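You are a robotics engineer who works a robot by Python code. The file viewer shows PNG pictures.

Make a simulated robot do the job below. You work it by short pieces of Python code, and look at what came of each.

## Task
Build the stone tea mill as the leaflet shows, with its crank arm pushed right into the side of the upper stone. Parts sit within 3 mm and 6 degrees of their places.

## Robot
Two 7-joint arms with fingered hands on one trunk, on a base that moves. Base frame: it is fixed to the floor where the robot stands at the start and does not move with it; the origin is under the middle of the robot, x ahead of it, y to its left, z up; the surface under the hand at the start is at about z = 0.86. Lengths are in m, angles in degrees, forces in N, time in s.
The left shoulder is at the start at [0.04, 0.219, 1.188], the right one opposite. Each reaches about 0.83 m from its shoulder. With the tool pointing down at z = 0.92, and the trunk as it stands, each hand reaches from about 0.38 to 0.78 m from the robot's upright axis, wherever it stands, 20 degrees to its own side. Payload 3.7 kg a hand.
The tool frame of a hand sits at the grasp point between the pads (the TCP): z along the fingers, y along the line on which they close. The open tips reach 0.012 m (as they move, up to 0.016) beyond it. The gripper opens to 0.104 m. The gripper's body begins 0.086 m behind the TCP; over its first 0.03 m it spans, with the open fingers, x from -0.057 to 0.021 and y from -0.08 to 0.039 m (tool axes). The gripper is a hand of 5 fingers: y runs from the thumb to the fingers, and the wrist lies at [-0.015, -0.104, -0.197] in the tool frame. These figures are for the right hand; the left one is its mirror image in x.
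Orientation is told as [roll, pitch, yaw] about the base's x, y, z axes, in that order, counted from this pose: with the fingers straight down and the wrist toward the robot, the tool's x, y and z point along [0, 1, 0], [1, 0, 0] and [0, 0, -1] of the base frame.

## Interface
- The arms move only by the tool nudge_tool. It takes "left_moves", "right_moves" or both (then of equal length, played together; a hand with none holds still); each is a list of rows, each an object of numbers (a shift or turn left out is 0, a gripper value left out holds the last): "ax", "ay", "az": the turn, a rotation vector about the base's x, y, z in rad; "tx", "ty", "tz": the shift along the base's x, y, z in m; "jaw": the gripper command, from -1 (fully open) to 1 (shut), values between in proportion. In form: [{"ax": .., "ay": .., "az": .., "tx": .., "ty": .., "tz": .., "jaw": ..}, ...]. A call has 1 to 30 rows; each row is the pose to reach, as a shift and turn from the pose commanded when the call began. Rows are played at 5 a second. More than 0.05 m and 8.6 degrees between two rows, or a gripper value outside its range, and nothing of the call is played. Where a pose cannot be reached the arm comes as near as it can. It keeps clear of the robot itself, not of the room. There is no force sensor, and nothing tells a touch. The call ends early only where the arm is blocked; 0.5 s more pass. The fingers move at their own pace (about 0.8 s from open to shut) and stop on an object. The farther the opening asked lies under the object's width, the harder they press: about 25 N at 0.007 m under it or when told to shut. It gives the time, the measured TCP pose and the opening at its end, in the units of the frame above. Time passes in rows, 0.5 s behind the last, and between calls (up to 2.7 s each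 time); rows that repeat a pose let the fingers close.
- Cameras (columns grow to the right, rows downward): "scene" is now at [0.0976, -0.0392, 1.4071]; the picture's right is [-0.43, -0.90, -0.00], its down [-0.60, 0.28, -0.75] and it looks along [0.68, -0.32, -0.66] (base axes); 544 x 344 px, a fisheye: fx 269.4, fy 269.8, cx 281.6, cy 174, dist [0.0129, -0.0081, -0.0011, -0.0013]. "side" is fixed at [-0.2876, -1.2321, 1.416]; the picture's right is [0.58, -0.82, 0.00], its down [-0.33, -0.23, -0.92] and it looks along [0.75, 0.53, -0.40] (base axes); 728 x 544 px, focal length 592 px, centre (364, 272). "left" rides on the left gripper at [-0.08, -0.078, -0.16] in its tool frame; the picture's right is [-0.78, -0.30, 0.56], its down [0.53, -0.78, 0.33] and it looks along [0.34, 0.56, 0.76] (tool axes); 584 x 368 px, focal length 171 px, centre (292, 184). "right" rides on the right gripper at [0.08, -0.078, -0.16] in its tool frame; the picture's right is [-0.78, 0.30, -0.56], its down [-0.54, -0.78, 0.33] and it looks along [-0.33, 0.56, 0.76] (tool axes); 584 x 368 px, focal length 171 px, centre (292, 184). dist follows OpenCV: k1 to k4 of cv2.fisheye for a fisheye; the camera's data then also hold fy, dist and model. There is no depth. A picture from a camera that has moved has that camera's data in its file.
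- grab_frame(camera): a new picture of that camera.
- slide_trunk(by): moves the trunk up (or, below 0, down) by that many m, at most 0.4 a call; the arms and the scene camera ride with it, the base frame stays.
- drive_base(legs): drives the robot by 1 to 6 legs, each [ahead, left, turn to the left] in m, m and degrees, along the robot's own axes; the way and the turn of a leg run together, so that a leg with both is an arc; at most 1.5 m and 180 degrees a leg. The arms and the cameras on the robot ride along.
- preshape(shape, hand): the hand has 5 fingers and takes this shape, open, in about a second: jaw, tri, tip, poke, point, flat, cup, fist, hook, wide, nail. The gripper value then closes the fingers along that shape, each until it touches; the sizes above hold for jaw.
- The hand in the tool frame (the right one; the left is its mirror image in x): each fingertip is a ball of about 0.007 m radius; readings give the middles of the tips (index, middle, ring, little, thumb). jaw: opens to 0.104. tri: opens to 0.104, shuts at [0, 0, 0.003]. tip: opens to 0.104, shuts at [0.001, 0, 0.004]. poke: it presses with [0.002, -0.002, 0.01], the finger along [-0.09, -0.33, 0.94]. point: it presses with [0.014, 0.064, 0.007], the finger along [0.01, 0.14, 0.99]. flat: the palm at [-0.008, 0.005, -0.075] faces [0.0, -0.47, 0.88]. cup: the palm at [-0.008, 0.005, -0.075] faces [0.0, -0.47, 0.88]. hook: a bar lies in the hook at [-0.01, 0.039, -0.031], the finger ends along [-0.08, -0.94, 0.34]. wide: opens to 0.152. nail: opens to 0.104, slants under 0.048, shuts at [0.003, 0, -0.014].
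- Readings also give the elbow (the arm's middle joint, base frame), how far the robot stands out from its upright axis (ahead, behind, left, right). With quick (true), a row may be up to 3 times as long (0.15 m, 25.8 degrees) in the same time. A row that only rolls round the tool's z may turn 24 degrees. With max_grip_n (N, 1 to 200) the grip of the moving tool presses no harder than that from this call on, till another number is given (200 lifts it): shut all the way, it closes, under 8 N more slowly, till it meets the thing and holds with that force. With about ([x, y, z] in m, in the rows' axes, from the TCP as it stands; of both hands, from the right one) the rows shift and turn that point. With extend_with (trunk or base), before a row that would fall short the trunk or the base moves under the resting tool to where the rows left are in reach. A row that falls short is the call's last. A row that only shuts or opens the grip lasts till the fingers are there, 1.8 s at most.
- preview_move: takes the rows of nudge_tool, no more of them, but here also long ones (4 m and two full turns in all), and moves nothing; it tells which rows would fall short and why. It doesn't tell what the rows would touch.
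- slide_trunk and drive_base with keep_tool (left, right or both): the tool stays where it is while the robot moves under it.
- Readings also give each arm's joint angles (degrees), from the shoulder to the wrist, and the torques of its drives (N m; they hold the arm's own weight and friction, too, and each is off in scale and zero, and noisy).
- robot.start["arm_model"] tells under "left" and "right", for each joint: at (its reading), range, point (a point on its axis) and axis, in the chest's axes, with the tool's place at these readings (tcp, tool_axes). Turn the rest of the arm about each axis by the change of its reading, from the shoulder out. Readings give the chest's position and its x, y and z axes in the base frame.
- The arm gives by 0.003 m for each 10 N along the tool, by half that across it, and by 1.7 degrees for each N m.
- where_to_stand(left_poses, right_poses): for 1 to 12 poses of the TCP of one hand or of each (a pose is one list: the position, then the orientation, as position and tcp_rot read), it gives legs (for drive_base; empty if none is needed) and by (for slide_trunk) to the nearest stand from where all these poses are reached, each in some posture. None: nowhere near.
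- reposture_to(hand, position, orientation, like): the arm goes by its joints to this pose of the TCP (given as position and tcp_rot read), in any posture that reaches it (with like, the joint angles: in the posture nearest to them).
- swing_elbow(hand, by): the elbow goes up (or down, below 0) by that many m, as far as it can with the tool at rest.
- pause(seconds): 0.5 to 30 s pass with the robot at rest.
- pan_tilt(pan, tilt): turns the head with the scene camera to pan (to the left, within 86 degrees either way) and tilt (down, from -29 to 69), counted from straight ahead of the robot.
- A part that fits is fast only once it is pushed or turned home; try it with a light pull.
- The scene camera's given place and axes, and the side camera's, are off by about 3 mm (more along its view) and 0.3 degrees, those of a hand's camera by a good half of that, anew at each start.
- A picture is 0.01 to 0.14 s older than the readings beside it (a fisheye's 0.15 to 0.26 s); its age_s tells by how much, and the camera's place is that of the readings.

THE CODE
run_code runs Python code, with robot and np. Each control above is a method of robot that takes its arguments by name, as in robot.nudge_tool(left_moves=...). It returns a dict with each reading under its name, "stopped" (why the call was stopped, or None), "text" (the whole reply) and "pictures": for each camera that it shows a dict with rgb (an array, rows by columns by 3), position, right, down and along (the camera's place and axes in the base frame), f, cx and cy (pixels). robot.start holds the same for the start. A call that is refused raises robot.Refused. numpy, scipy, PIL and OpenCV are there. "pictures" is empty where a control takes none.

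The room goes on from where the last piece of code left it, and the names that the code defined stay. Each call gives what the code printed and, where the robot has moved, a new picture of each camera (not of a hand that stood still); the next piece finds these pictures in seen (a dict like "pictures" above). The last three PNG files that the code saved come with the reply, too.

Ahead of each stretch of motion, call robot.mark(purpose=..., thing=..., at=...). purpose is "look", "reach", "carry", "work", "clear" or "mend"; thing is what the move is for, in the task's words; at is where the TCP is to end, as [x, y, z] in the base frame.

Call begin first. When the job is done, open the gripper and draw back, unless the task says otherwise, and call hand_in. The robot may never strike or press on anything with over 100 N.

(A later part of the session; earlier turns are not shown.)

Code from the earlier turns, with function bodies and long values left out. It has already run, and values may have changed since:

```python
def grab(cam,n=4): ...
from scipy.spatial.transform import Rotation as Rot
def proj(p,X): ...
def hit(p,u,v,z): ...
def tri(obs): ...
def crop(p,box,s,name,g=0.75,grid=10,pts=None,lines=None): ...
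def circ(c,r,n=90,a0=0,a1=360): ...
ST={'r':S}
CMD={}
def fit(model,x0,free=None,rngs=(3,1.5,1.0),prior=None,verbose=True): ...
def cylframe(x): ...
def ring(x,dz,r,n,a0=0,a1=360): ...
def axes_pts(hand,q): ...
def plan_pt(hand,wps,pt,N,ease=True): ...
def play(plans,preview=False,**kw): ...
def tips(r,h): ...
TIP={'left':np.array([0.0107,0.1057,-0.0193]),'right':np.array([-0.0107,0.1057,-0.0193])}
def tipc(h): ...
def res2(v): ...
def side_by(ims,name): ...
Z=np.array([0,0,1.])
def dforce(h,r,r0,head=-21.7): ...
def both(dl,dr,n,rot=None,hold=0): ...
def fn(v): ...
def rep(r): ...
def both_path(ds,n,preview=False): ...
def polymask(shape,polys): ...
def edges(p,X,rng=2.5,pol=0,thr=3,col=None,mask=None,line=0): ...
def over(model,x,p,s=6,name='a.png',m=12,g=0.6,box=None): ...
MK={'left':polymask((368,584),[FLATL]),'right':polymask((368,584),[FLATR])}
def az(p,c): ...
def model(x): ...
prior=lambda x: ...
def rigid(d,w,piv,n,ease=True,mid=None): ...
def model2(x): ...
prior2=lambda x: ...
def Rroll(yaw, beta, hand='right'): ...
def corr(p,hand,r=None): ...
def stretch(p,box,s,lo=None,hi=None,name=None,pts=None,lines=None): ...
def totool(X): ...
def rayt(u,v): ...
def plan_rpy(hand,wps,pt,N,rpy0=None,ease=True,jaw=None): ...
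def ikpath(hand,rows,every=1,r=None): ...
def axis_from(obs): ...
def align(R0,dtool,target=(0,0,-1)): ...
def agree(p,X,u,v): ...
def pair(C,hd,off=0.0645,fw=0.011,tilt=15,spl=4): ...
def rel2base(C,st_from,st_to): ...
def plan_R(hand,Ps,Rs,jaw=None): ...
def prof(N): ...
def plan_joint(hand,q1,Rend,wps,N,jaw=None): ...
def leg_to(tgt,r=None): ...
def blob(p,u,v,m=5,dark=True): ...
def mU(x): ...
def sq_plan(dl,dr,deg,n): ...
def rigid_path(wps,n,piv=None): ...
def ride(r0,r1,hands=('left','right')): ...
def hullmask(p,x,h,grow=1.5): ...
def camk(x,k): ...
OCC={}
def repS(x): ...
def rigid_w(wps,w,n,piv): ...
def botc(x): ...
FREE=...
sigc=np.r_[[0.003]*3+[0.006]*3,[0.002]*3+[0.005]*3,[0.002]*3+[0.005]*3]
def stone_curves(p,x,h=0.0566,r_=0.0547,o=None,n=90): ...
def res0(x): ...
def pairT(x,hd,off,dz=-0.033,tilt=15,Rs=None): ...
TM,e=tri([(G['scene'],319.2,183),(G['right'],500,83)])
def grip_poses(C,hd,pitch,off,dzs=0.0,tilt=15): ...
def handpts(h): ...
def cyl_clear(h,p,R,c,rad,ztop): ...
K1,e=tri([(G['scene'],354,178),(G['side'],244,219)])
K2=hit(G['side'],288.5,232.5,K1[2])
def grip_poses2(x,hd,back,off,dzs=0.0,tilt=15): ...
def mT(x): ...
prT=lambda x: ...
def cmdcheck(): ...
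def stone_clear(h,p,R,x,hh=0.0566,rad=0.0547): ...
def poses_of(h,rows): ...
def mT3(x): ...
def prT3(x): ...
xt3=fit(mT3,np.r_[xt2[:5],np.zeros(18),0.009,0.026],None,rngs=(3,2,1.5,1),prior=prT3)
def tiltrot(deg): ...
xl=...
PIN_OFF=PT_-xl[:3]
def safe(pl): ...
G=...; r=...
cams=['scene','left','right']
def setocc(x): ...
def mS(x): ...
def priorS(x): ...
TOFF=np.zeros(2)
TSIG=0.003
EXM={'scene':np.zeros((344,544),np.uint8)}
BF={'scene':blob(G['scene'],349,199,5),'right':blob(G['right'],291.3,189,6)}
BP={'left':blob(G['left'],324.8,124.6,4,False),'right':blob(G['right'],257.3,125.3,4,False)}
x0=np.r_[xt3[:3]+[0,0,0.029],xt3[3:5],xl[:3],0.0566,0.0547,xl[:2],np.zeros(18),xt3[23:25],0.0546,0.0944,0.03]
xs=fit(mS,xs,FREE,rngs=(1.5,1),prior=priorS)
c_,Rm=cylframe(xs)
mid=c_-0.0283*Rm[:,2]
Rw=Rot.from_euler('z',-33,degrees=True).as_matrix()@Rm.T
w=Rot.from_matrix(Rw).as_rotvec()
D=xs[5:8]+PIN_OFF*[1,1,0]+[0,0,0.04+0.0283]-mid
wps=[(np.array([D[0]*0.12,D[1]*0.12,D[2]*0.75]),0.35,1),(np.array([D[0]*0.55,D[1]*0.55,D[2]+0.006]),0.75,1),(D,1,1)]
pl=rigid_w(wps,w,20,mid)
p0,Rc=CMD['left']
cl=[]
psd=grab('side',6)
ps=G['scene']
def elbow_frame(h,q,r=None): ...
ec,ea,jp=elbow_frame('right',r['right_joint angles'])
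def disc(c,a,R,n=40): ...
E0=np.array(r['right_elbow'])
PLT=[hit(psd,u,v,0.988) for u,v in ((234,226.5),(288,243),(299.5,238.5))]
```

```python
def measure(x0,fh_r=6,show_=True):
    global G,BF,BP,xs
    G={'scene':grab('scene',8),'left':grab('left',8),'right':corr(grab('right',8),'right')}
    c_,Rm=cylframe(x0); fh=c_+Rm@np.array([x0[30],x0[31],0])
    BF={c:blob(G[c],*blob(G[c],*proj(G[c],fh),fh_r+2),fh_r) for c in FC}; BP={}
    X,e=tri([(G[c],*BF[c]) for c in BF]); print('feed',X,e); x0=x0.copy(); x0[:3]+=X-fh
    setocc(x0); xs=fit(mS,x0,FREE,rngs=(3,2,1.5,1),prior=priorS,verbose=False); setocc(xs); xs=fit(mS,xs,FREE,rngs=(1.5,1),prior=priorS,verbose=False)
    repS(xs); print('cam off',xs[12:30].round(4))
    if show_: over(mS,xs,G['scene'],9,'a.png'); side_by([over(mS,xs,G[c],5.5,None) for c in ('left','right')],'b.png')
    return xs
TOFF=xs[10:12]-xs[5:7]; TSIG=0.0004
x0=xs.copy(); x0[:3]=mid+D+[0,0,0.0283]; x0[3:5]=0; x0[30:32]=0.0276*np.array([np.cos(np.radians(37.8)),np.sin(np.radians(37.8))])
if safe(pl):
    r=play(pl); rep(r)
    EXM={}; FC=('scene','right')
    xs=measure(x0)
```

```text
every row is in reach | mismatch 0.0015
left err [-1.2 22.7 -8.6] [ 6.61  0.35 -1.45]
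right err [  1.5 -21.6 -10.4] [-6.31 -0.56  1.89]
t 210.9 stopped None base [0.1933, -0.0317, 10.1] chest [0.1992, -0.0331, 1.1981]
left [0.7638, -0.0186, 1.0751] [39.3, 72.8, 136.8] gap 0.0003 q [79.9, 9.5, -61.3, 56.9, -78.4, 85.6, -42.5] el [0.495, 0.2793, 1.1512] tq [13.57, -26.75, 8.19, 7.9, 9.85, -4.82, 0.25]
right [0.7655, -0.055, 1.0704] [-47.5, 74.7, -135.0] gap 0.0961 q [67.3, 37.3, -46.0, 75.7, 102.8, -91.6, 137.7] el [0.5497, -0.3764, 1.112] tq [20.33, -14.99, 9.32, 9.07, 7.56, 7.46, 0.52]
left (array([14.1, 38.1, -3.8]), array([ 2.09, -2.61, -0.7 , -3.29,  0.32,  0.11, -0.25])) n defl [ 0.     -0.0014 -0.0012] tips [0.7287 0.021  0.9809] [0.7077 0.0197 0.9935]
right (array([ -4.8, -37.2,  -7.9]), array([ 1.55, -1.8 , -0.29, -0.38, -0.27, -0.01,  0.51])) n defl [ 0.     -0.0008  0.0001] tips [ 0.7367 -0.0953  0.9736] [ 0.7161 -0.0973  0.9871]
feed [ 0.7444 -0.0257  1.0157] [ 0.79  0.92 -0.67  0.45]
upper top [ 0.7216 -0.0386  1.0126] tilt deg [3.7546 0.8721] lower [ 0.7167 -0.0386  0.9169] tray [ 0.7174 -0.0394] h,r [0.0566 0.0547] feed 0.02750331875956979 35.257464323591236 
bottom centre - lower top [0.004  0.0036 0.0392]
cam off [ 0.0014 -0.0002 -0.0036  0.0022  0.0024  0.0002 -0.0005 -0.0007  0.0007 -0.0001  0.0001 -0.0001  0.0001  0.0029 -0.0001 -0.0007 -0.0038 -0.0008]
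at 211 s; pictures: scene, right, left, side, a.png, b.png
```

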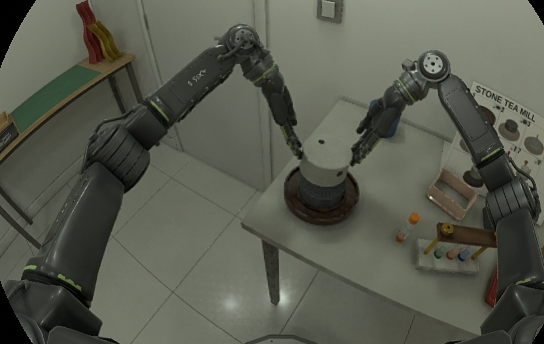

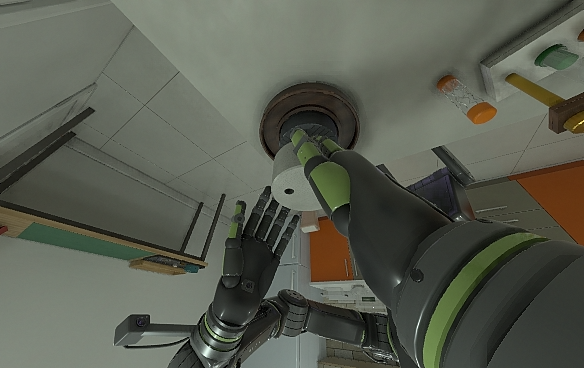

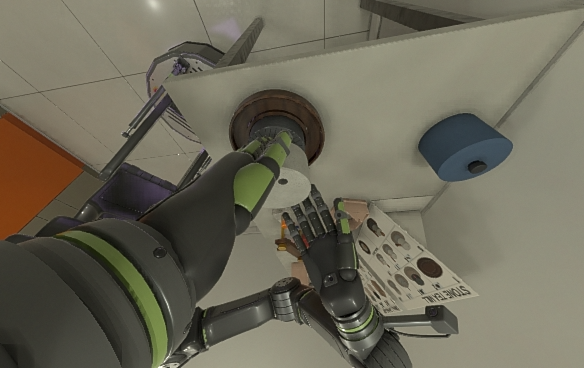

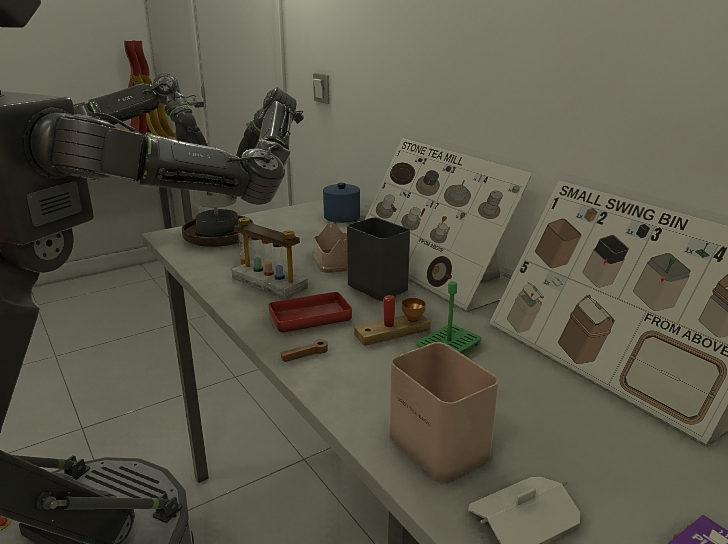

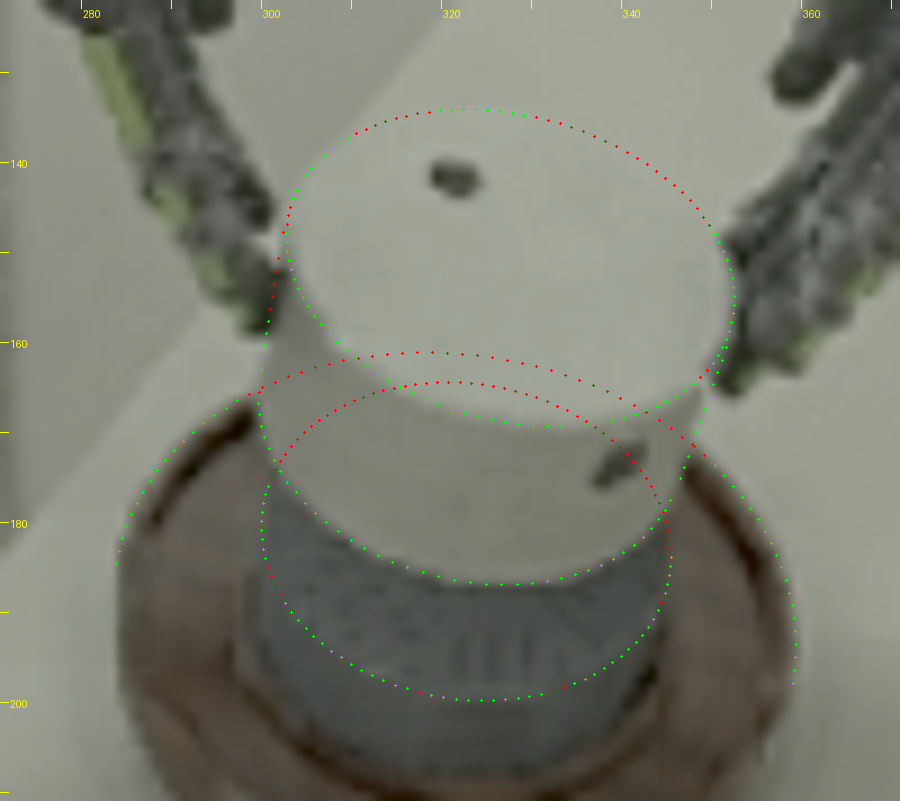

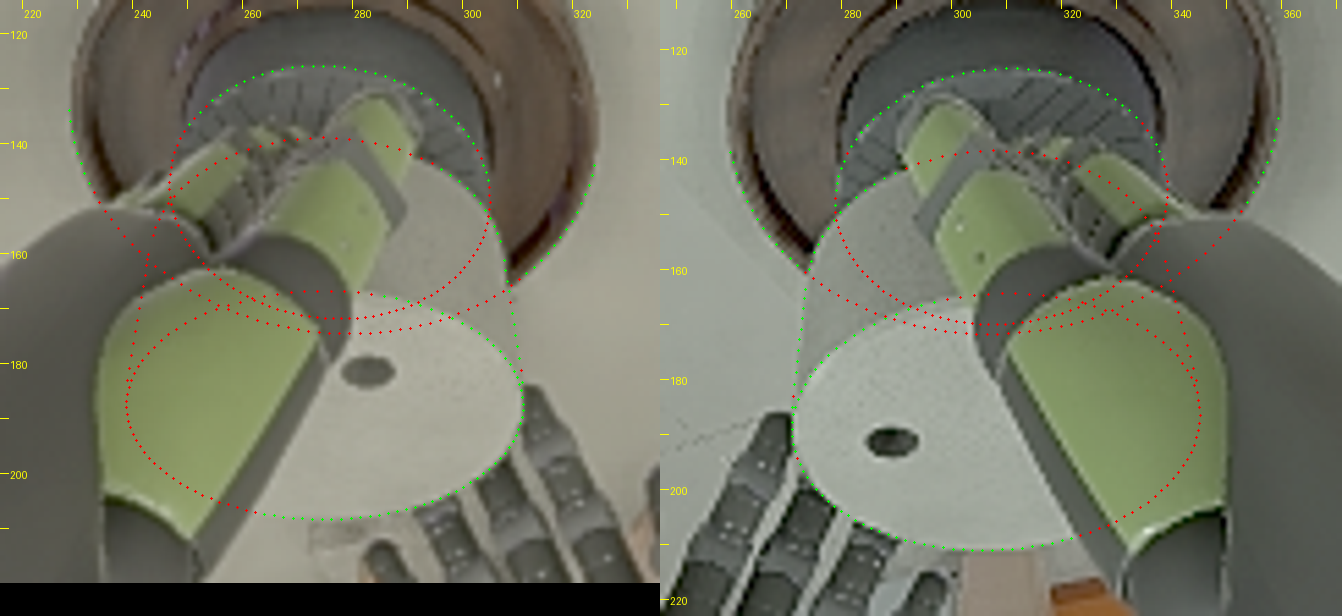

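```python
FC=('scene','right','left'); xs=measure(xs,show_=False)
def correct(dz,n=6,k=1.0):
    global pl
    D=xs[5:8]+PIN_OFF*[1,1,0]+[0,0,dz]-botc(xs); w=-k*np.array([xs[3],xs[4],0]); print('shift',D,'turn',np.degrees(w))
    pl=rigid_w([(D,1,1)],w,n,botc(xs)); x0=xs.copy(); x0[:3]=botc(xs)+D+[0,0,xs[8]]; x0[3:5]=xs[3:5]*(1-k)
    return pl,x0
pl,x0=correct(0.0305)
if safe(pl):
    r=play(pl); rep(r); xs=measure(x0)
    psd=grab('side',6); crop(psd,(175,170,255,250),12,'c.png',g=0.6)
```

```text
feed [ 0.7427 -0.0219  1.0123] [-1.12  2.36 -1.19  0.08  0.77  1.46]
upper top [ 0.7215 -0.0385  1.0123] tilt deg [3.705  0.8602] lower [ 0.7167 -0.0385  0.9166] tray [ 0.7174 -0.0393] h,r [0.0566 0.0547] feed 0.027522974325132173 37.32608019995222 
bottom centre - lower top [0.004  0.0036 0.0391]
cam off [ 0.0014 -0.0001 -0.0041  0.002   0.0023  0.0004 -0.0004 -0.001   0.0005  0.0005  0.0002 -0.0006  0.      0.0032 -0.     -0.0017 -0.0045 -0.0003]
shift [-0.0042 -0.0035 -0.0086] turn [-3.705  -0.8602 -0.    ]
left N 6 max step 0.003 0.9
right N 6 max step 0.003 0.9
every row is in reach | mismatch 0.0013
left err [ 3.1 20.1 -9.8] [ 6.8   0.39 -1.57]
right err [  2.3 -20.7  -7.3] [-5.85 -0.45  1.72]
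t 212.6 stopped None base [0.1933, -0.0317, 10.1] chest [0.1991, -0.0331, 1.1981]
left [0.762, -0.0164, 1.066] [47.7, 75.6, 144.7] gap 0.0003 q [76.4, 11.9, -59.9, 60.2, -77.5, 83.1, -44.0] el [0.489, 0.2935, 1.1338] tq [14.37, -26.2, 8.76, 8.9, 10.24, -4.62, 0.32]
right [0.7603, -0.0495, 1.0652] [-37.7, 72.8, -125.7] gap 0.0961 q [67.8, 37.3, -47.5, 78.2, 100.5, -91.5, 140.1] el [0.5436, -0.3788, 1.109] tq [18.81, -13.85, 8.88, 8.34, 6.87, 7.44, 0.48]
left (array([14.5, 37.4, -7.7]), array([ 1.38, -1.76, -0.44, -3.16,  0.39,  0.08, -0.2 ])) n defl [ 0.     -0.0022 -0.0015] tips [0.7274 0.0178 0.968 ] [0.7081 0.0172 0.9807]
right (array([ -4.8, -35.6,  -5.5]), array([ 1.25, -1.52, -0.27, -0.44, -0.22,  0.  ,  0.48])) n defl [ 0.    -0.002  0.   ] tips [ 0.7317 -0.0961  0.9696] [ 0.7126 -0.0963  0.9831]
feed [ 0.7379 -0.0192  1.0024] [-1.66  2.21 -0.56  0.27  1.3   1.16]
upper top [ 0.7169 -0.0371  1.0028] tilt deg [-1.0633 -1.0323] lower [ 0.7178 -0.0393  0.9165] tray [ 0.7185 -0.04  ] h,r [0.0566 0.0547] feed 0.027346311688542915 36.42320029065538 
bottom centre - lower top [0.0001 0.0011 0.0298]
cam off [ 0.0029 -0.0001 -0.0014  0.0013  0.0062  0.0003  0.0001 -0.0008  0.0009 -0.0013 -0.0011  0.0001 -0.0012  0.001  -0.0001 -0.0005 -0.0082  0.0002]
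at 213 s; pictures: scene, right, left, side, a.png, b.png, c.png
```

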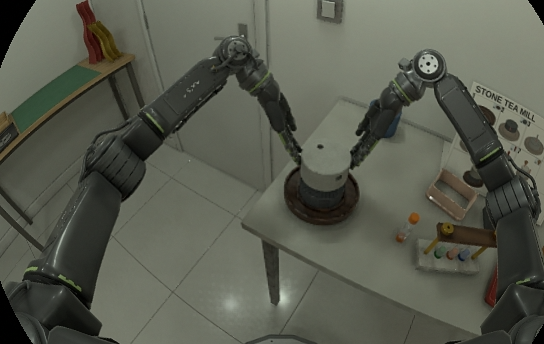

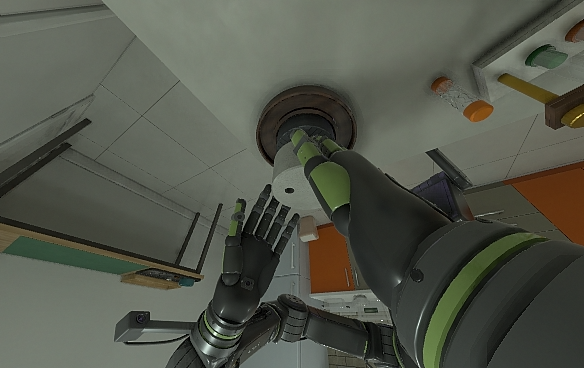

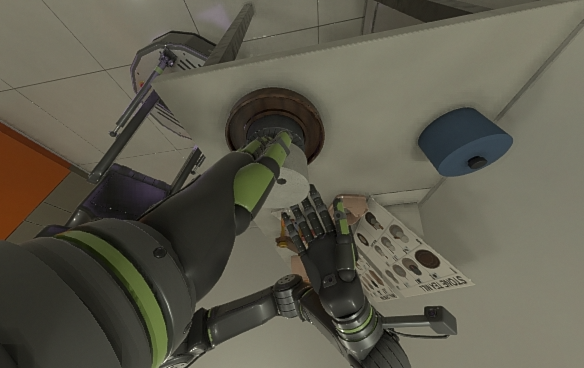

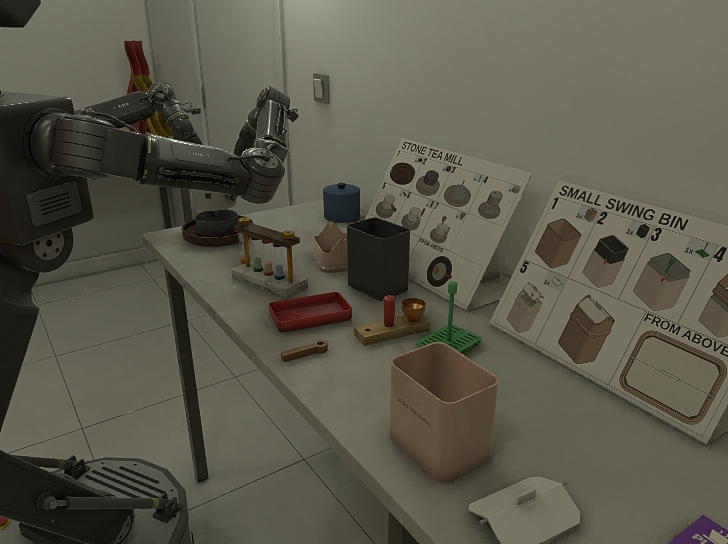

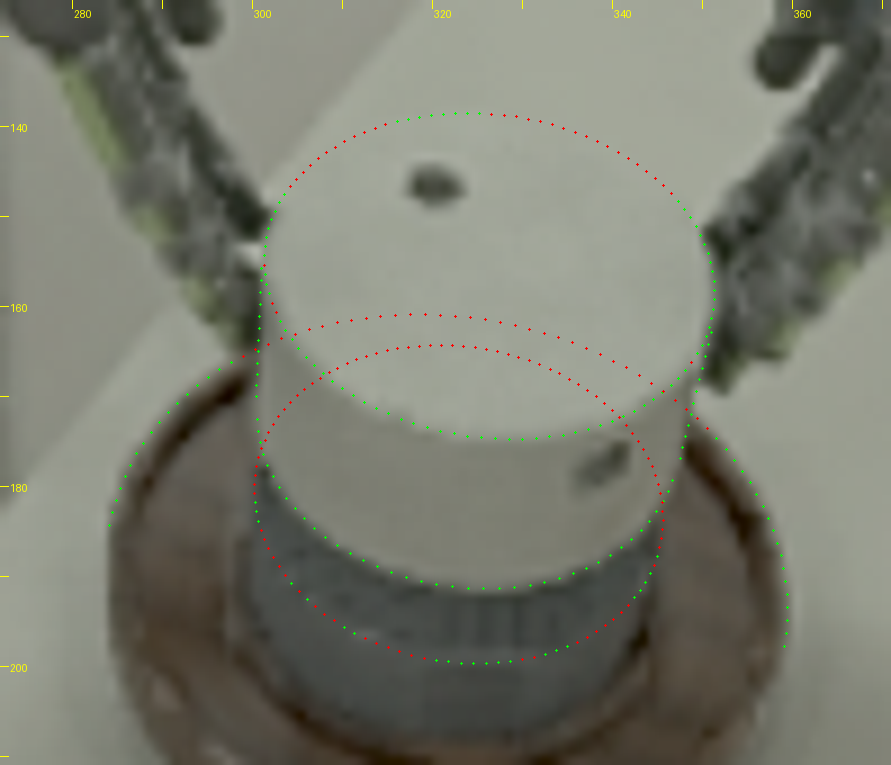

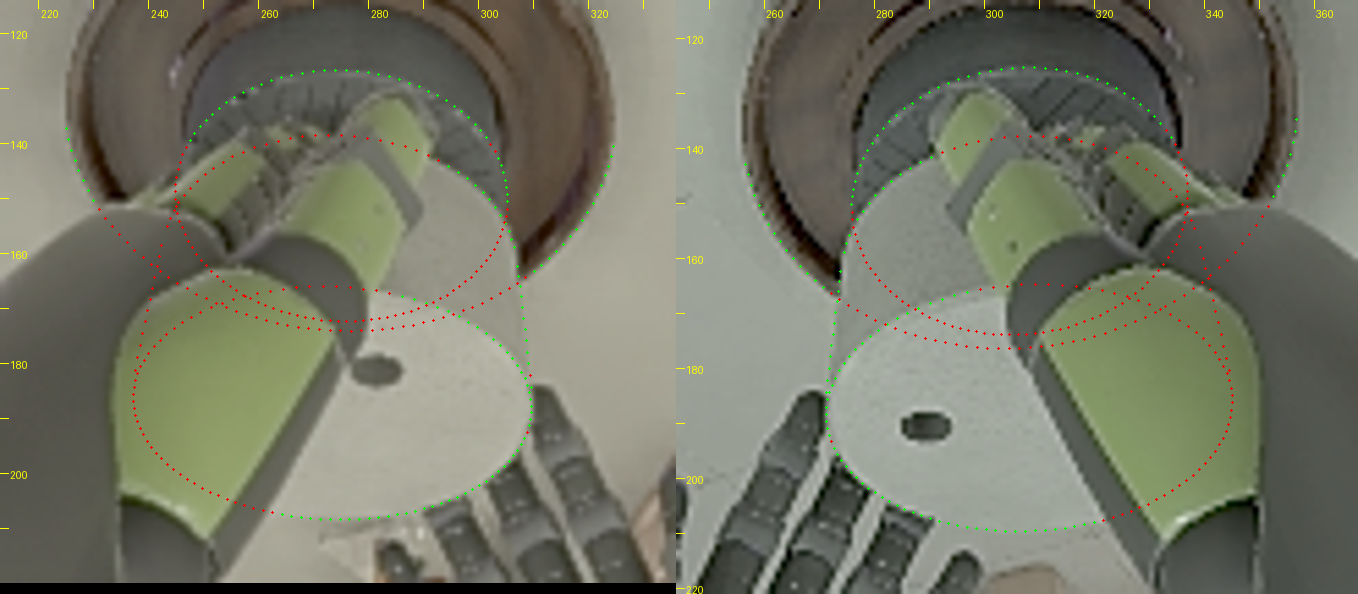

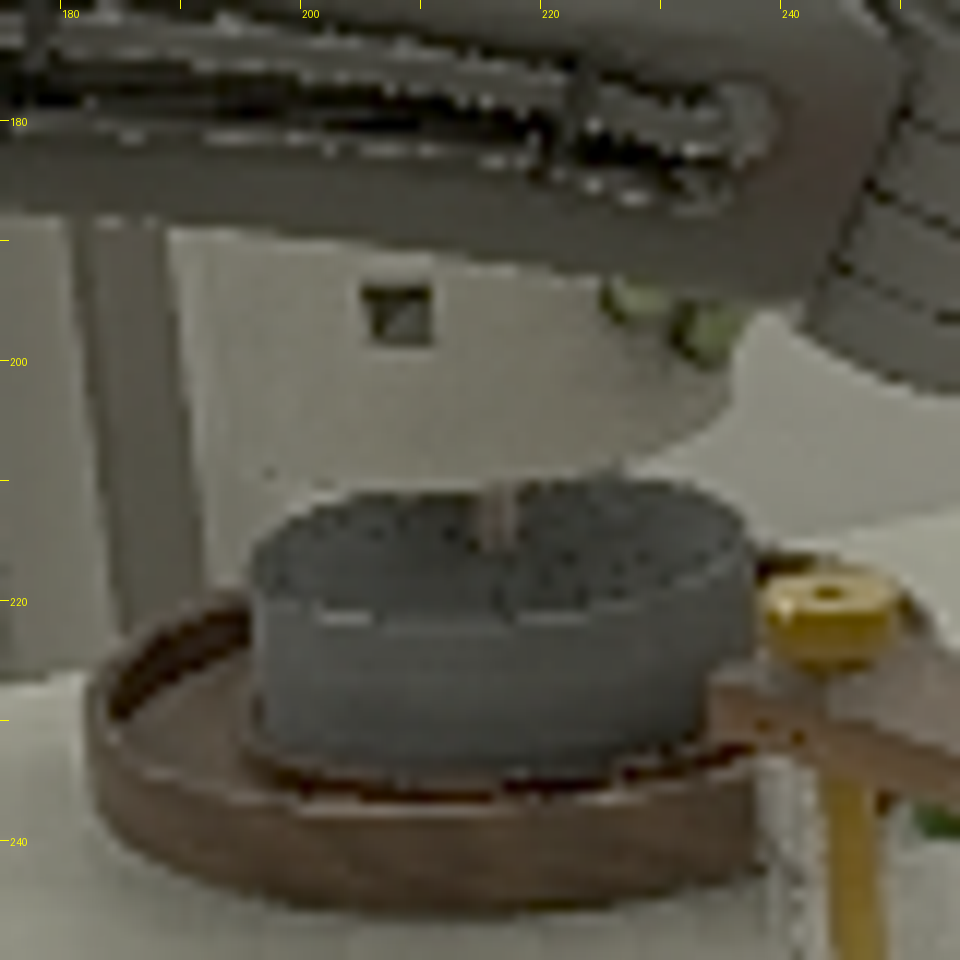

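```python
D=xs[5:8]+PIN_OFF*[1,1,0]+[0,0,0.018]-botc(xs); w=-0.8*np.array([xs[3],xs[4],0])
pl=rigid_w([(D*[1,1,0.25],1,1),(D,1,2)],w,8,botc(xs)); x0=xs.copy(); x0[:3]=botc(xs)+D+[0,0,xs[8]]; x0[3:5]=0
if safe(pl):
    r=play(pl); rep(r); xs=measure(x0)
    psd=grab('side',6); crop(psd,(175,170,255,250),12,'c.png',g=0.6)
```

```text
left N 8 max step 0.002 0.6
right N 8 max step 0.002 0.6
every row is in reach | mismatch 0.0019
left err [ 1.1 21.5 -9.5] [ 6.66  0.17 -1.58]
right err [  1.9 -21.1 -10.8] [-6.33 -0.34  1.56]
t 214.7 stopped None base [0.1933, -0.0317, 10.1] chest [0.1991, -0.0331, 1.1981]
left [0.7616, -0.0178, 1.054] [46.7, 74.7, 143.8] gap 0.0003 q [76.1, 11.3, -60.7, 59.3, -78.0, 83.0, -44.2] el [0.4847, 0.2871, 1.1333] tq [13.43, -26.52, 8.29, 8.86, 10.19, -4.68, 0.36]
right [0.7614, -0.0527, 1.0495] [-40.9, 72.5, -129.0] gap 0.0961 q [66.1, 37.4, -47.5, 77.5, 100.5, -90.9, 138.9] el [0.5412, -0.3756, 1.1044] tq [19.16, -14.37, 9.3, 8.7, 7.31, 7.43, 0.49]
left (array([14.2, 38.4, -5.7]), array([ 1.46, -1.62, -0.55, -3.19,  0.4 ,  0.06, -0.13])) n defl [ 0.     -0.0022 -0.0015] tips [0.726  0.0176 0.9568] [0.7068 0.0168 0.9697]
right (array([ -4.9, -36.4,  -6.4]), array([ 1.1 , -1.51, -0.18, -0.62, -0.2 ,  0.  ,  0.47])) n defl [ 0.     -0.0006  0.    ] tips [ 0.7326 -0.0975  0.9551] [ 0.7131 -0.0992  0.969 ]
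feed [ 0.7383 -0.0219  0.9903] [-1.8   2.47 -0.91  0.01  1.16  1.57]
upper top [ 0.719  -0.0399  0.9899] tilt deg [1.5546 0.3437] lower [ 0.7207 -0.0392  0.9159] tray [ 0.7211 -0.0399] h,r [0.0566 0.0547] feed 0.027376668341837638 36.614089231662135 
bottom centre - lower top [-0.0021  0.0008  0.0174]
cam off [ 0.0008 -0.     -0.0034  0.0011  0.0013  0.0005  0.0002 -0.0012  0.0008 -0.0012 -0.01    0.0001 -0.0007  0.0016 -0.0001 -0.0013 -0.0176  0.0001]
at 215 s; pictures: scene, right, left, side, a.png, b.png, c.png
```

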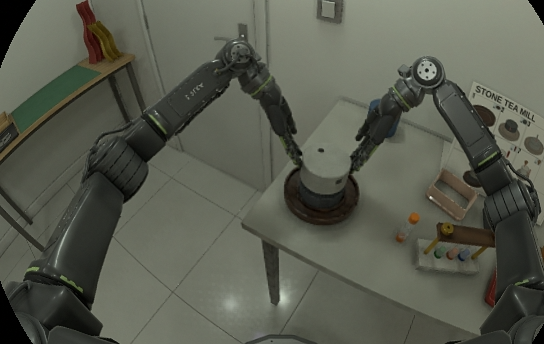

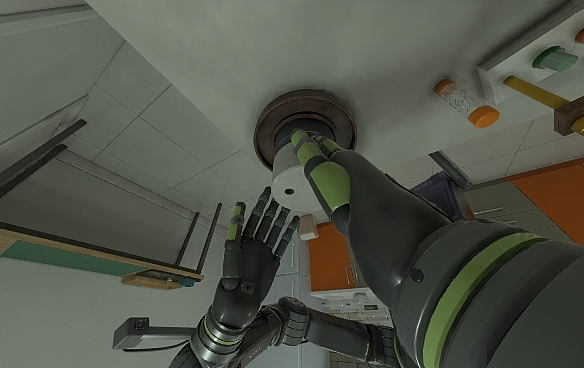

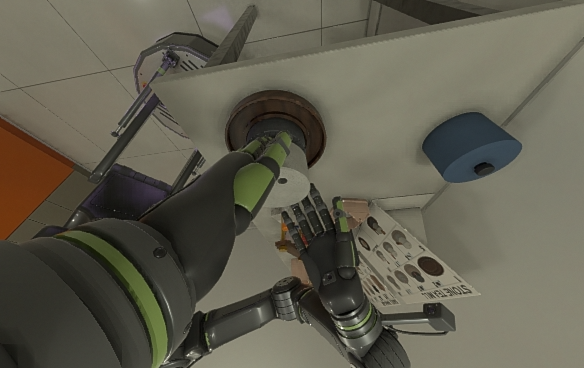

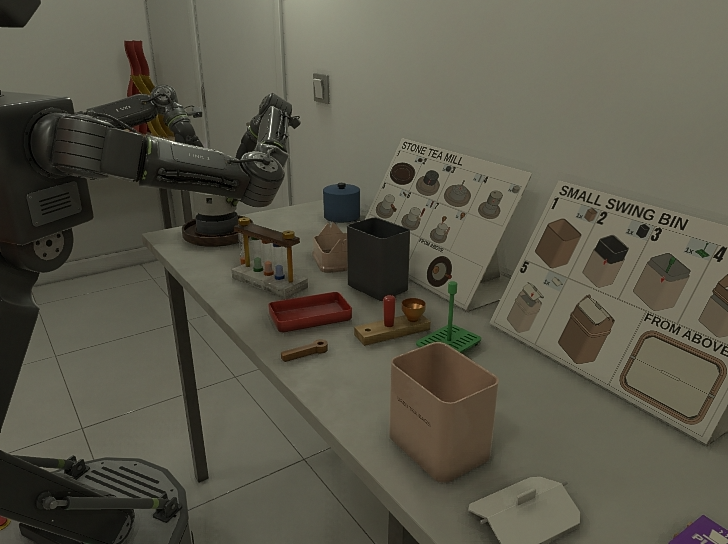

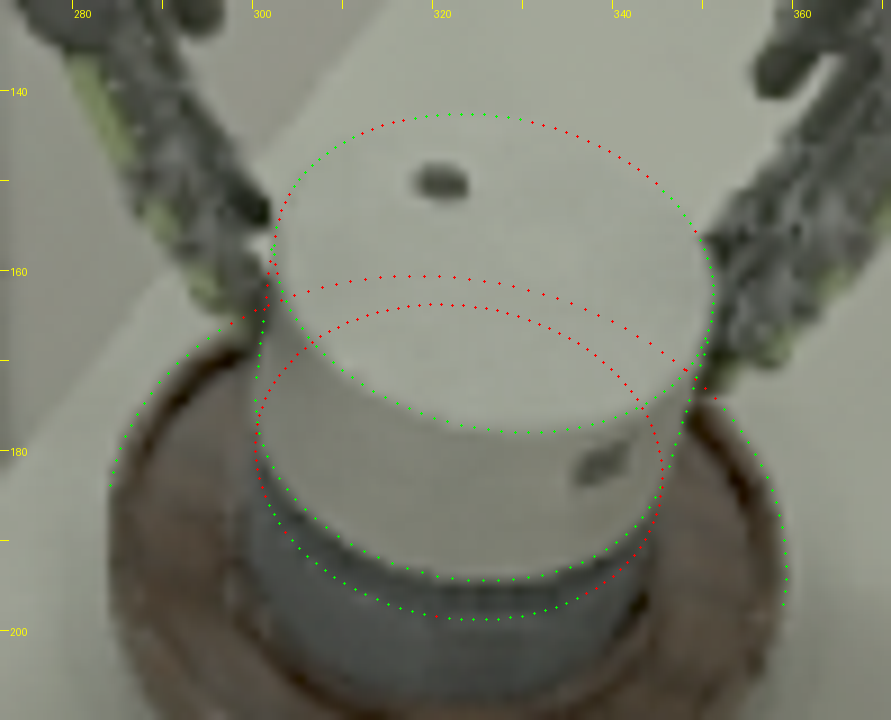

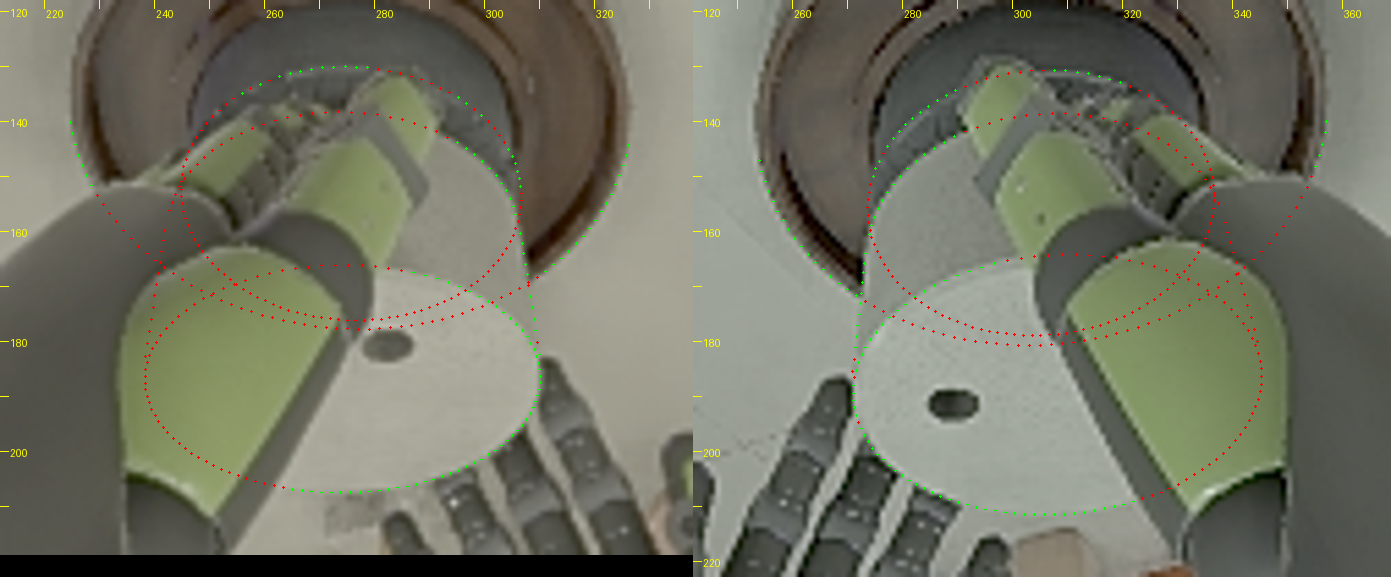

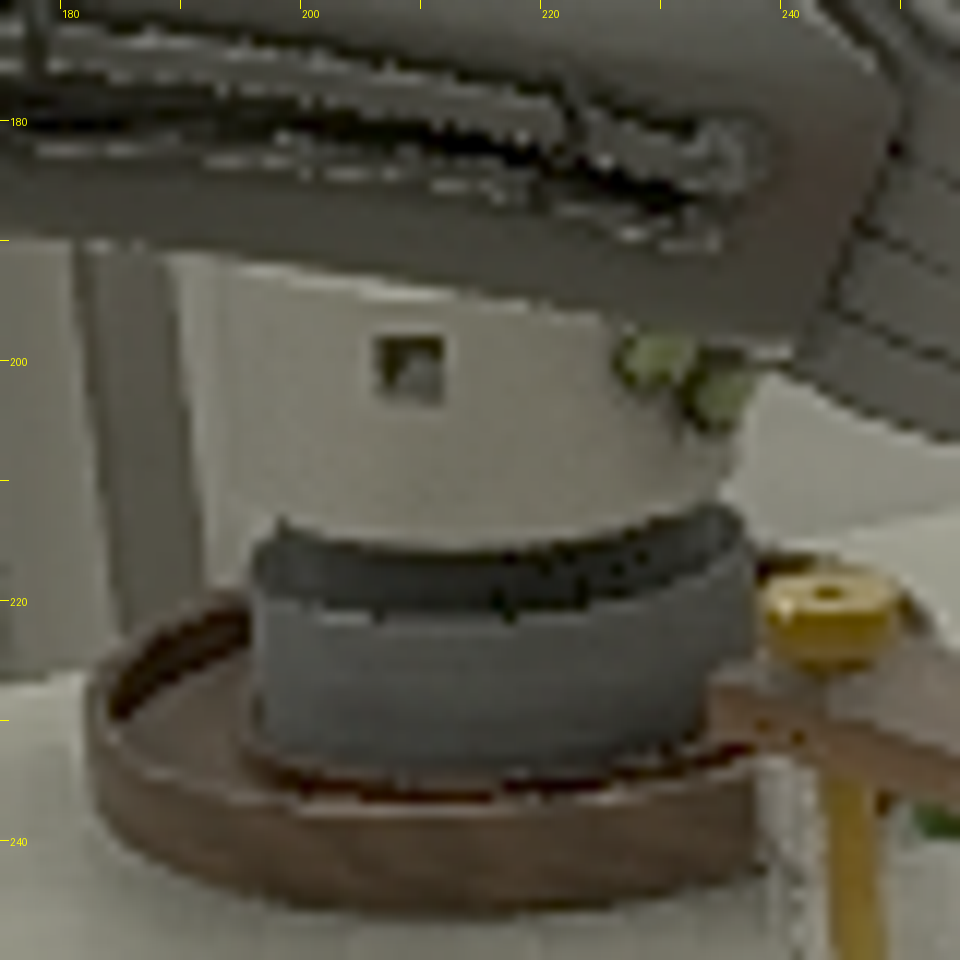

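```python
D=np.array([0.0008,-0.0005,-0.0235]); w=np.radians([-0.8,-0.2,0])
pl=rigid_w([(D,1,1)],w,9,botc(xs)); x0=xs.copy(); x0[:3]=xs[5:8]+[0,0,xs[8]]; x0[3:5]=0
if safe(pl):
    r=play(pl); rep(r); xs=measure(x0,show_=False)
    psd=grab('side',6); crop(psd,(175,170,255,250),12,'c.png',g=0.6)
```

```text
left N 9 max step 0.003 0.1
right N 9 max step 0.003 0.1
every row is in reach | mismatch 0.0013
left err [ 1.2 21.7 -5.1] [ 7.15  0.68 -1.83]
right err [  2.1 -22.   -5.5] [-6.75 -0.4   1.89]
t 217.0 stopped None base [0.1934, -0.0317, 10.1] chest [0.1976, -0.0341, 1.1981]
left [0.762, -0.0163, 1.035] [48.4, 74.6, 145.2] gap 0.0003 q [74.2, 11.1, -61.1, 57.9, -78.2, 82.0, -46.5] el [0.486, 0.288, 1.1217] tq [11.09, -27.74, 5.82, 8.87, 9.42, -4.03, 0.24]
right [0.762, -0.0523, 1.0313] [-37.8, 71.7, -125.7] gap 0.0961 q [65.0, 36.8, -48.4, 76.4, 99.0, -90.2, 137.2] el [0.5428, -0.376, 1.1006] tq [15.34, -16.11, 5.86, 8.5, 6.87, 6.42, 0.5]
left (array([13.9, 39. ,  0.5]), array([ 2.39, -2.55, -0.82, -2.88,  0.27,  0.1 , -0.17])) n defl [0.     0.     0.0001] tips [0.7262 0.0165 0.9382] [0.7071 0.0169 0.9523]
right (array([ -2.9, -37.3,   2.8]), array([ 2.03, -2.48, -0.44, -0.65, -0.28, -0.05,  0.44])) n defl [0.     0.0024 0.0025] tips [ 0.7331 -0.0962  0.938 ] [ 0.7129 -0.0981  0.9518]
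feed [ 0.7396 -0.0217  0.9728] [-0.75  2.   -1.05 -0.03  0.53  1.17]
upper top [ 0.7175 -0.039   0.9732] tilt deg [-0.1404  0.524 ] lower [ 0.7167 -0.0396  0.916 ] tray [ 0.7176 -0.0404] h,r [0.0566 0.0547] feed 0.027897579112436777 37.85216585329787 
bottom centre - lower top [0.0002 0.0005 0.0006]
cam off [ 0.0029 -0.     -0.0007 -0.0007  0.0083  0.0004 -0.0004 -0.0014  0.001   0.0006  0.0004 -0.0005  0.      0.0016 -0.0002 -0.0014 -0.0029 -0.0003]
at 217 s; pictures: scene, right, left, side, c.png
```

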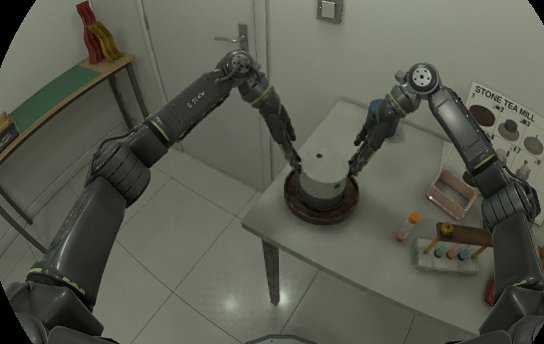

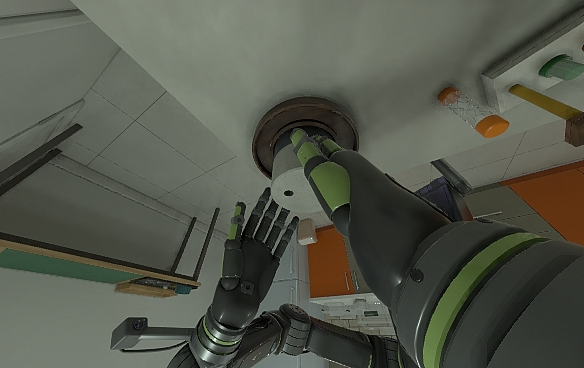

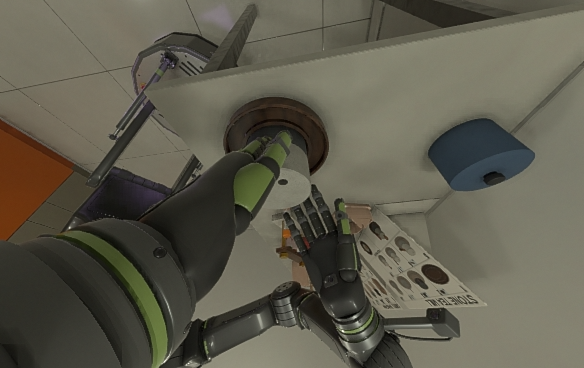

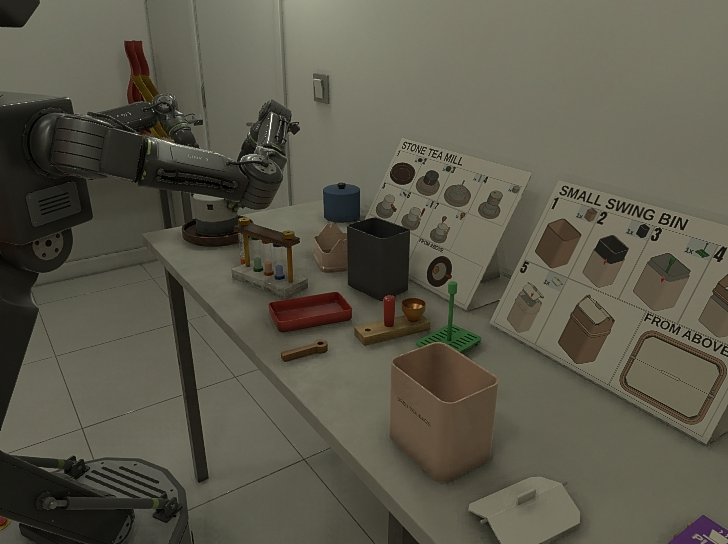

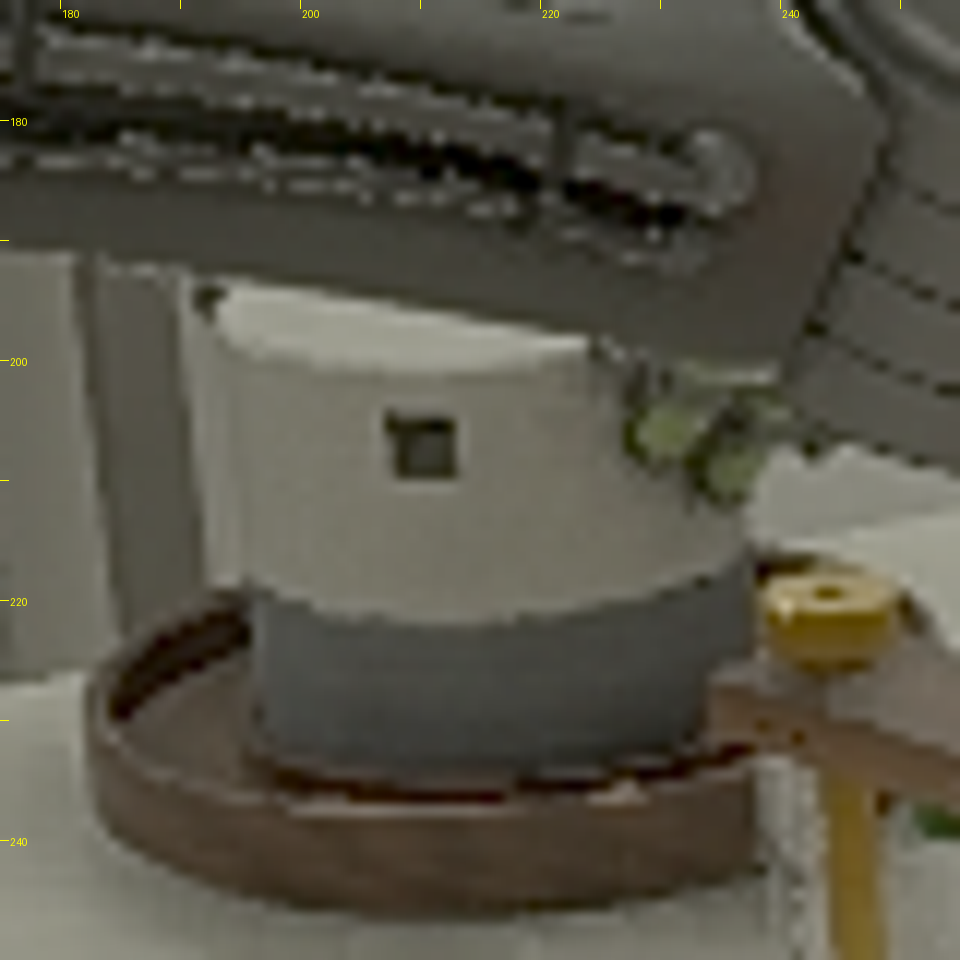

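```python
LF=tips(r,'left')[1:3].mean(0)-tips(r,'right')[1:3].mean(0); LF[2]=0; LF/=np.linalg.norm(LF); HD=np.degrees(np.arctan2(-LF[0],LF[1])); print(HD)
FW=np.cross(LF,Z)*np.cos(np.radians(13))-Z*np.sin(np.radians(13))
rot=tiltrot(-8); pl={}
for h,s in (('left',1),('right',-1)):
    Rn=Rot.from_rotvec(rot[h]).as_matrix()@CMD[h][1]; t0=tipc(h)
    pl[h]=plan_pt(h,[(t0+s*0.036*LF+Z*0.002,Rn,6),(t0+s*0.06*LF+Z*0.012,Rn,2.5),(t0+s*0.072*LF+Z*0.085,Rn,4.5)],TIP[h],13)
    print(np.round([stone_clear(h,p,R,xs) for p,R in poses_of(h,pl[h][0])],3))
robot.mark(purpose="clear",thing="upper stone",at=list(pl['right'][1][0]))
if safe(pl):
    r=play(pl); x0=xs.copy(); xs=measure(x0)
```

```text
3.192193826784173
left max step 0.021 2.0
[-0.031 -0.032 -0.028 -0.021 -0.013 -0.004  0.008  0.018  0.023  0.027  0.037  0.05   0.057]
right max step 0.021 2.0
[-0.03  -0.029 -0.023 -0.016 -0.008  0.001  0.012  0.023  0.028  0.032  0.041  0.052  0.059]
every row is in reach | mismatch 0.0014
left err [-0.1  2.1  0. ] [0.11 0.09 0.19]
right err [-0.9 -0.3  0.7] [-0.2   0.04  0.11]
t 220.1 stopped None base [0.1933, -0.0317, 10.1] chest [0.1977, -0.0336, 1.2002]
left [0.7566, 0.0215, 1.1212] [45.8, 74.3, 142.9] gap 0.0003 q [82.3, 14.8, -58.7, 59.0, -74.0, 89.7, -42.7] el [0.4835, 0.3084, 1.169] tq [12.32, 1.42, 3.19, 1.99, 0.83, -0.24, -0.03]
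right [0.761, -0.0886, 1.1172] [-35.6, 70.7, -123.6] gap 0.0961 q [74.2, 39.9, -46.7, 75.5, 103.7, -99.4, 140.8] el [0.5469, -0.3861, 1.143] tq [14.9, 3.26, 5.44, 2.05, 0.55, 0.48, 0.09]
feed [ 0.7382 -0.0219  0.9753] [-1.17  1.49 -0.28  0.45  1.37  0.85]
upper top [ 0.7156 -0.039   0.975 ] tilt deg [-0.2846  0.4511] lower [ 0.7159 -0.0391  0.917 ] tray [ 0.7167 -0.0398] h,r [0.0566 0.0547] feed 0.027803718968485366 36.60506914236142 
bottom centre - lower top [-0.0008 -0.0002  0.0014]
cam off [ 0.0008  0.0001 -0.0025  0.0007  0.0032  0.0006  0.0001 -0.0009  0.0005  0.0003  0.0004  0.0001 -0.0005  0.0007 -0.     -0.0012 -0.0005  0.0001]
at 220 s; pictures: scene, right, left, side, a.png, b.png
```

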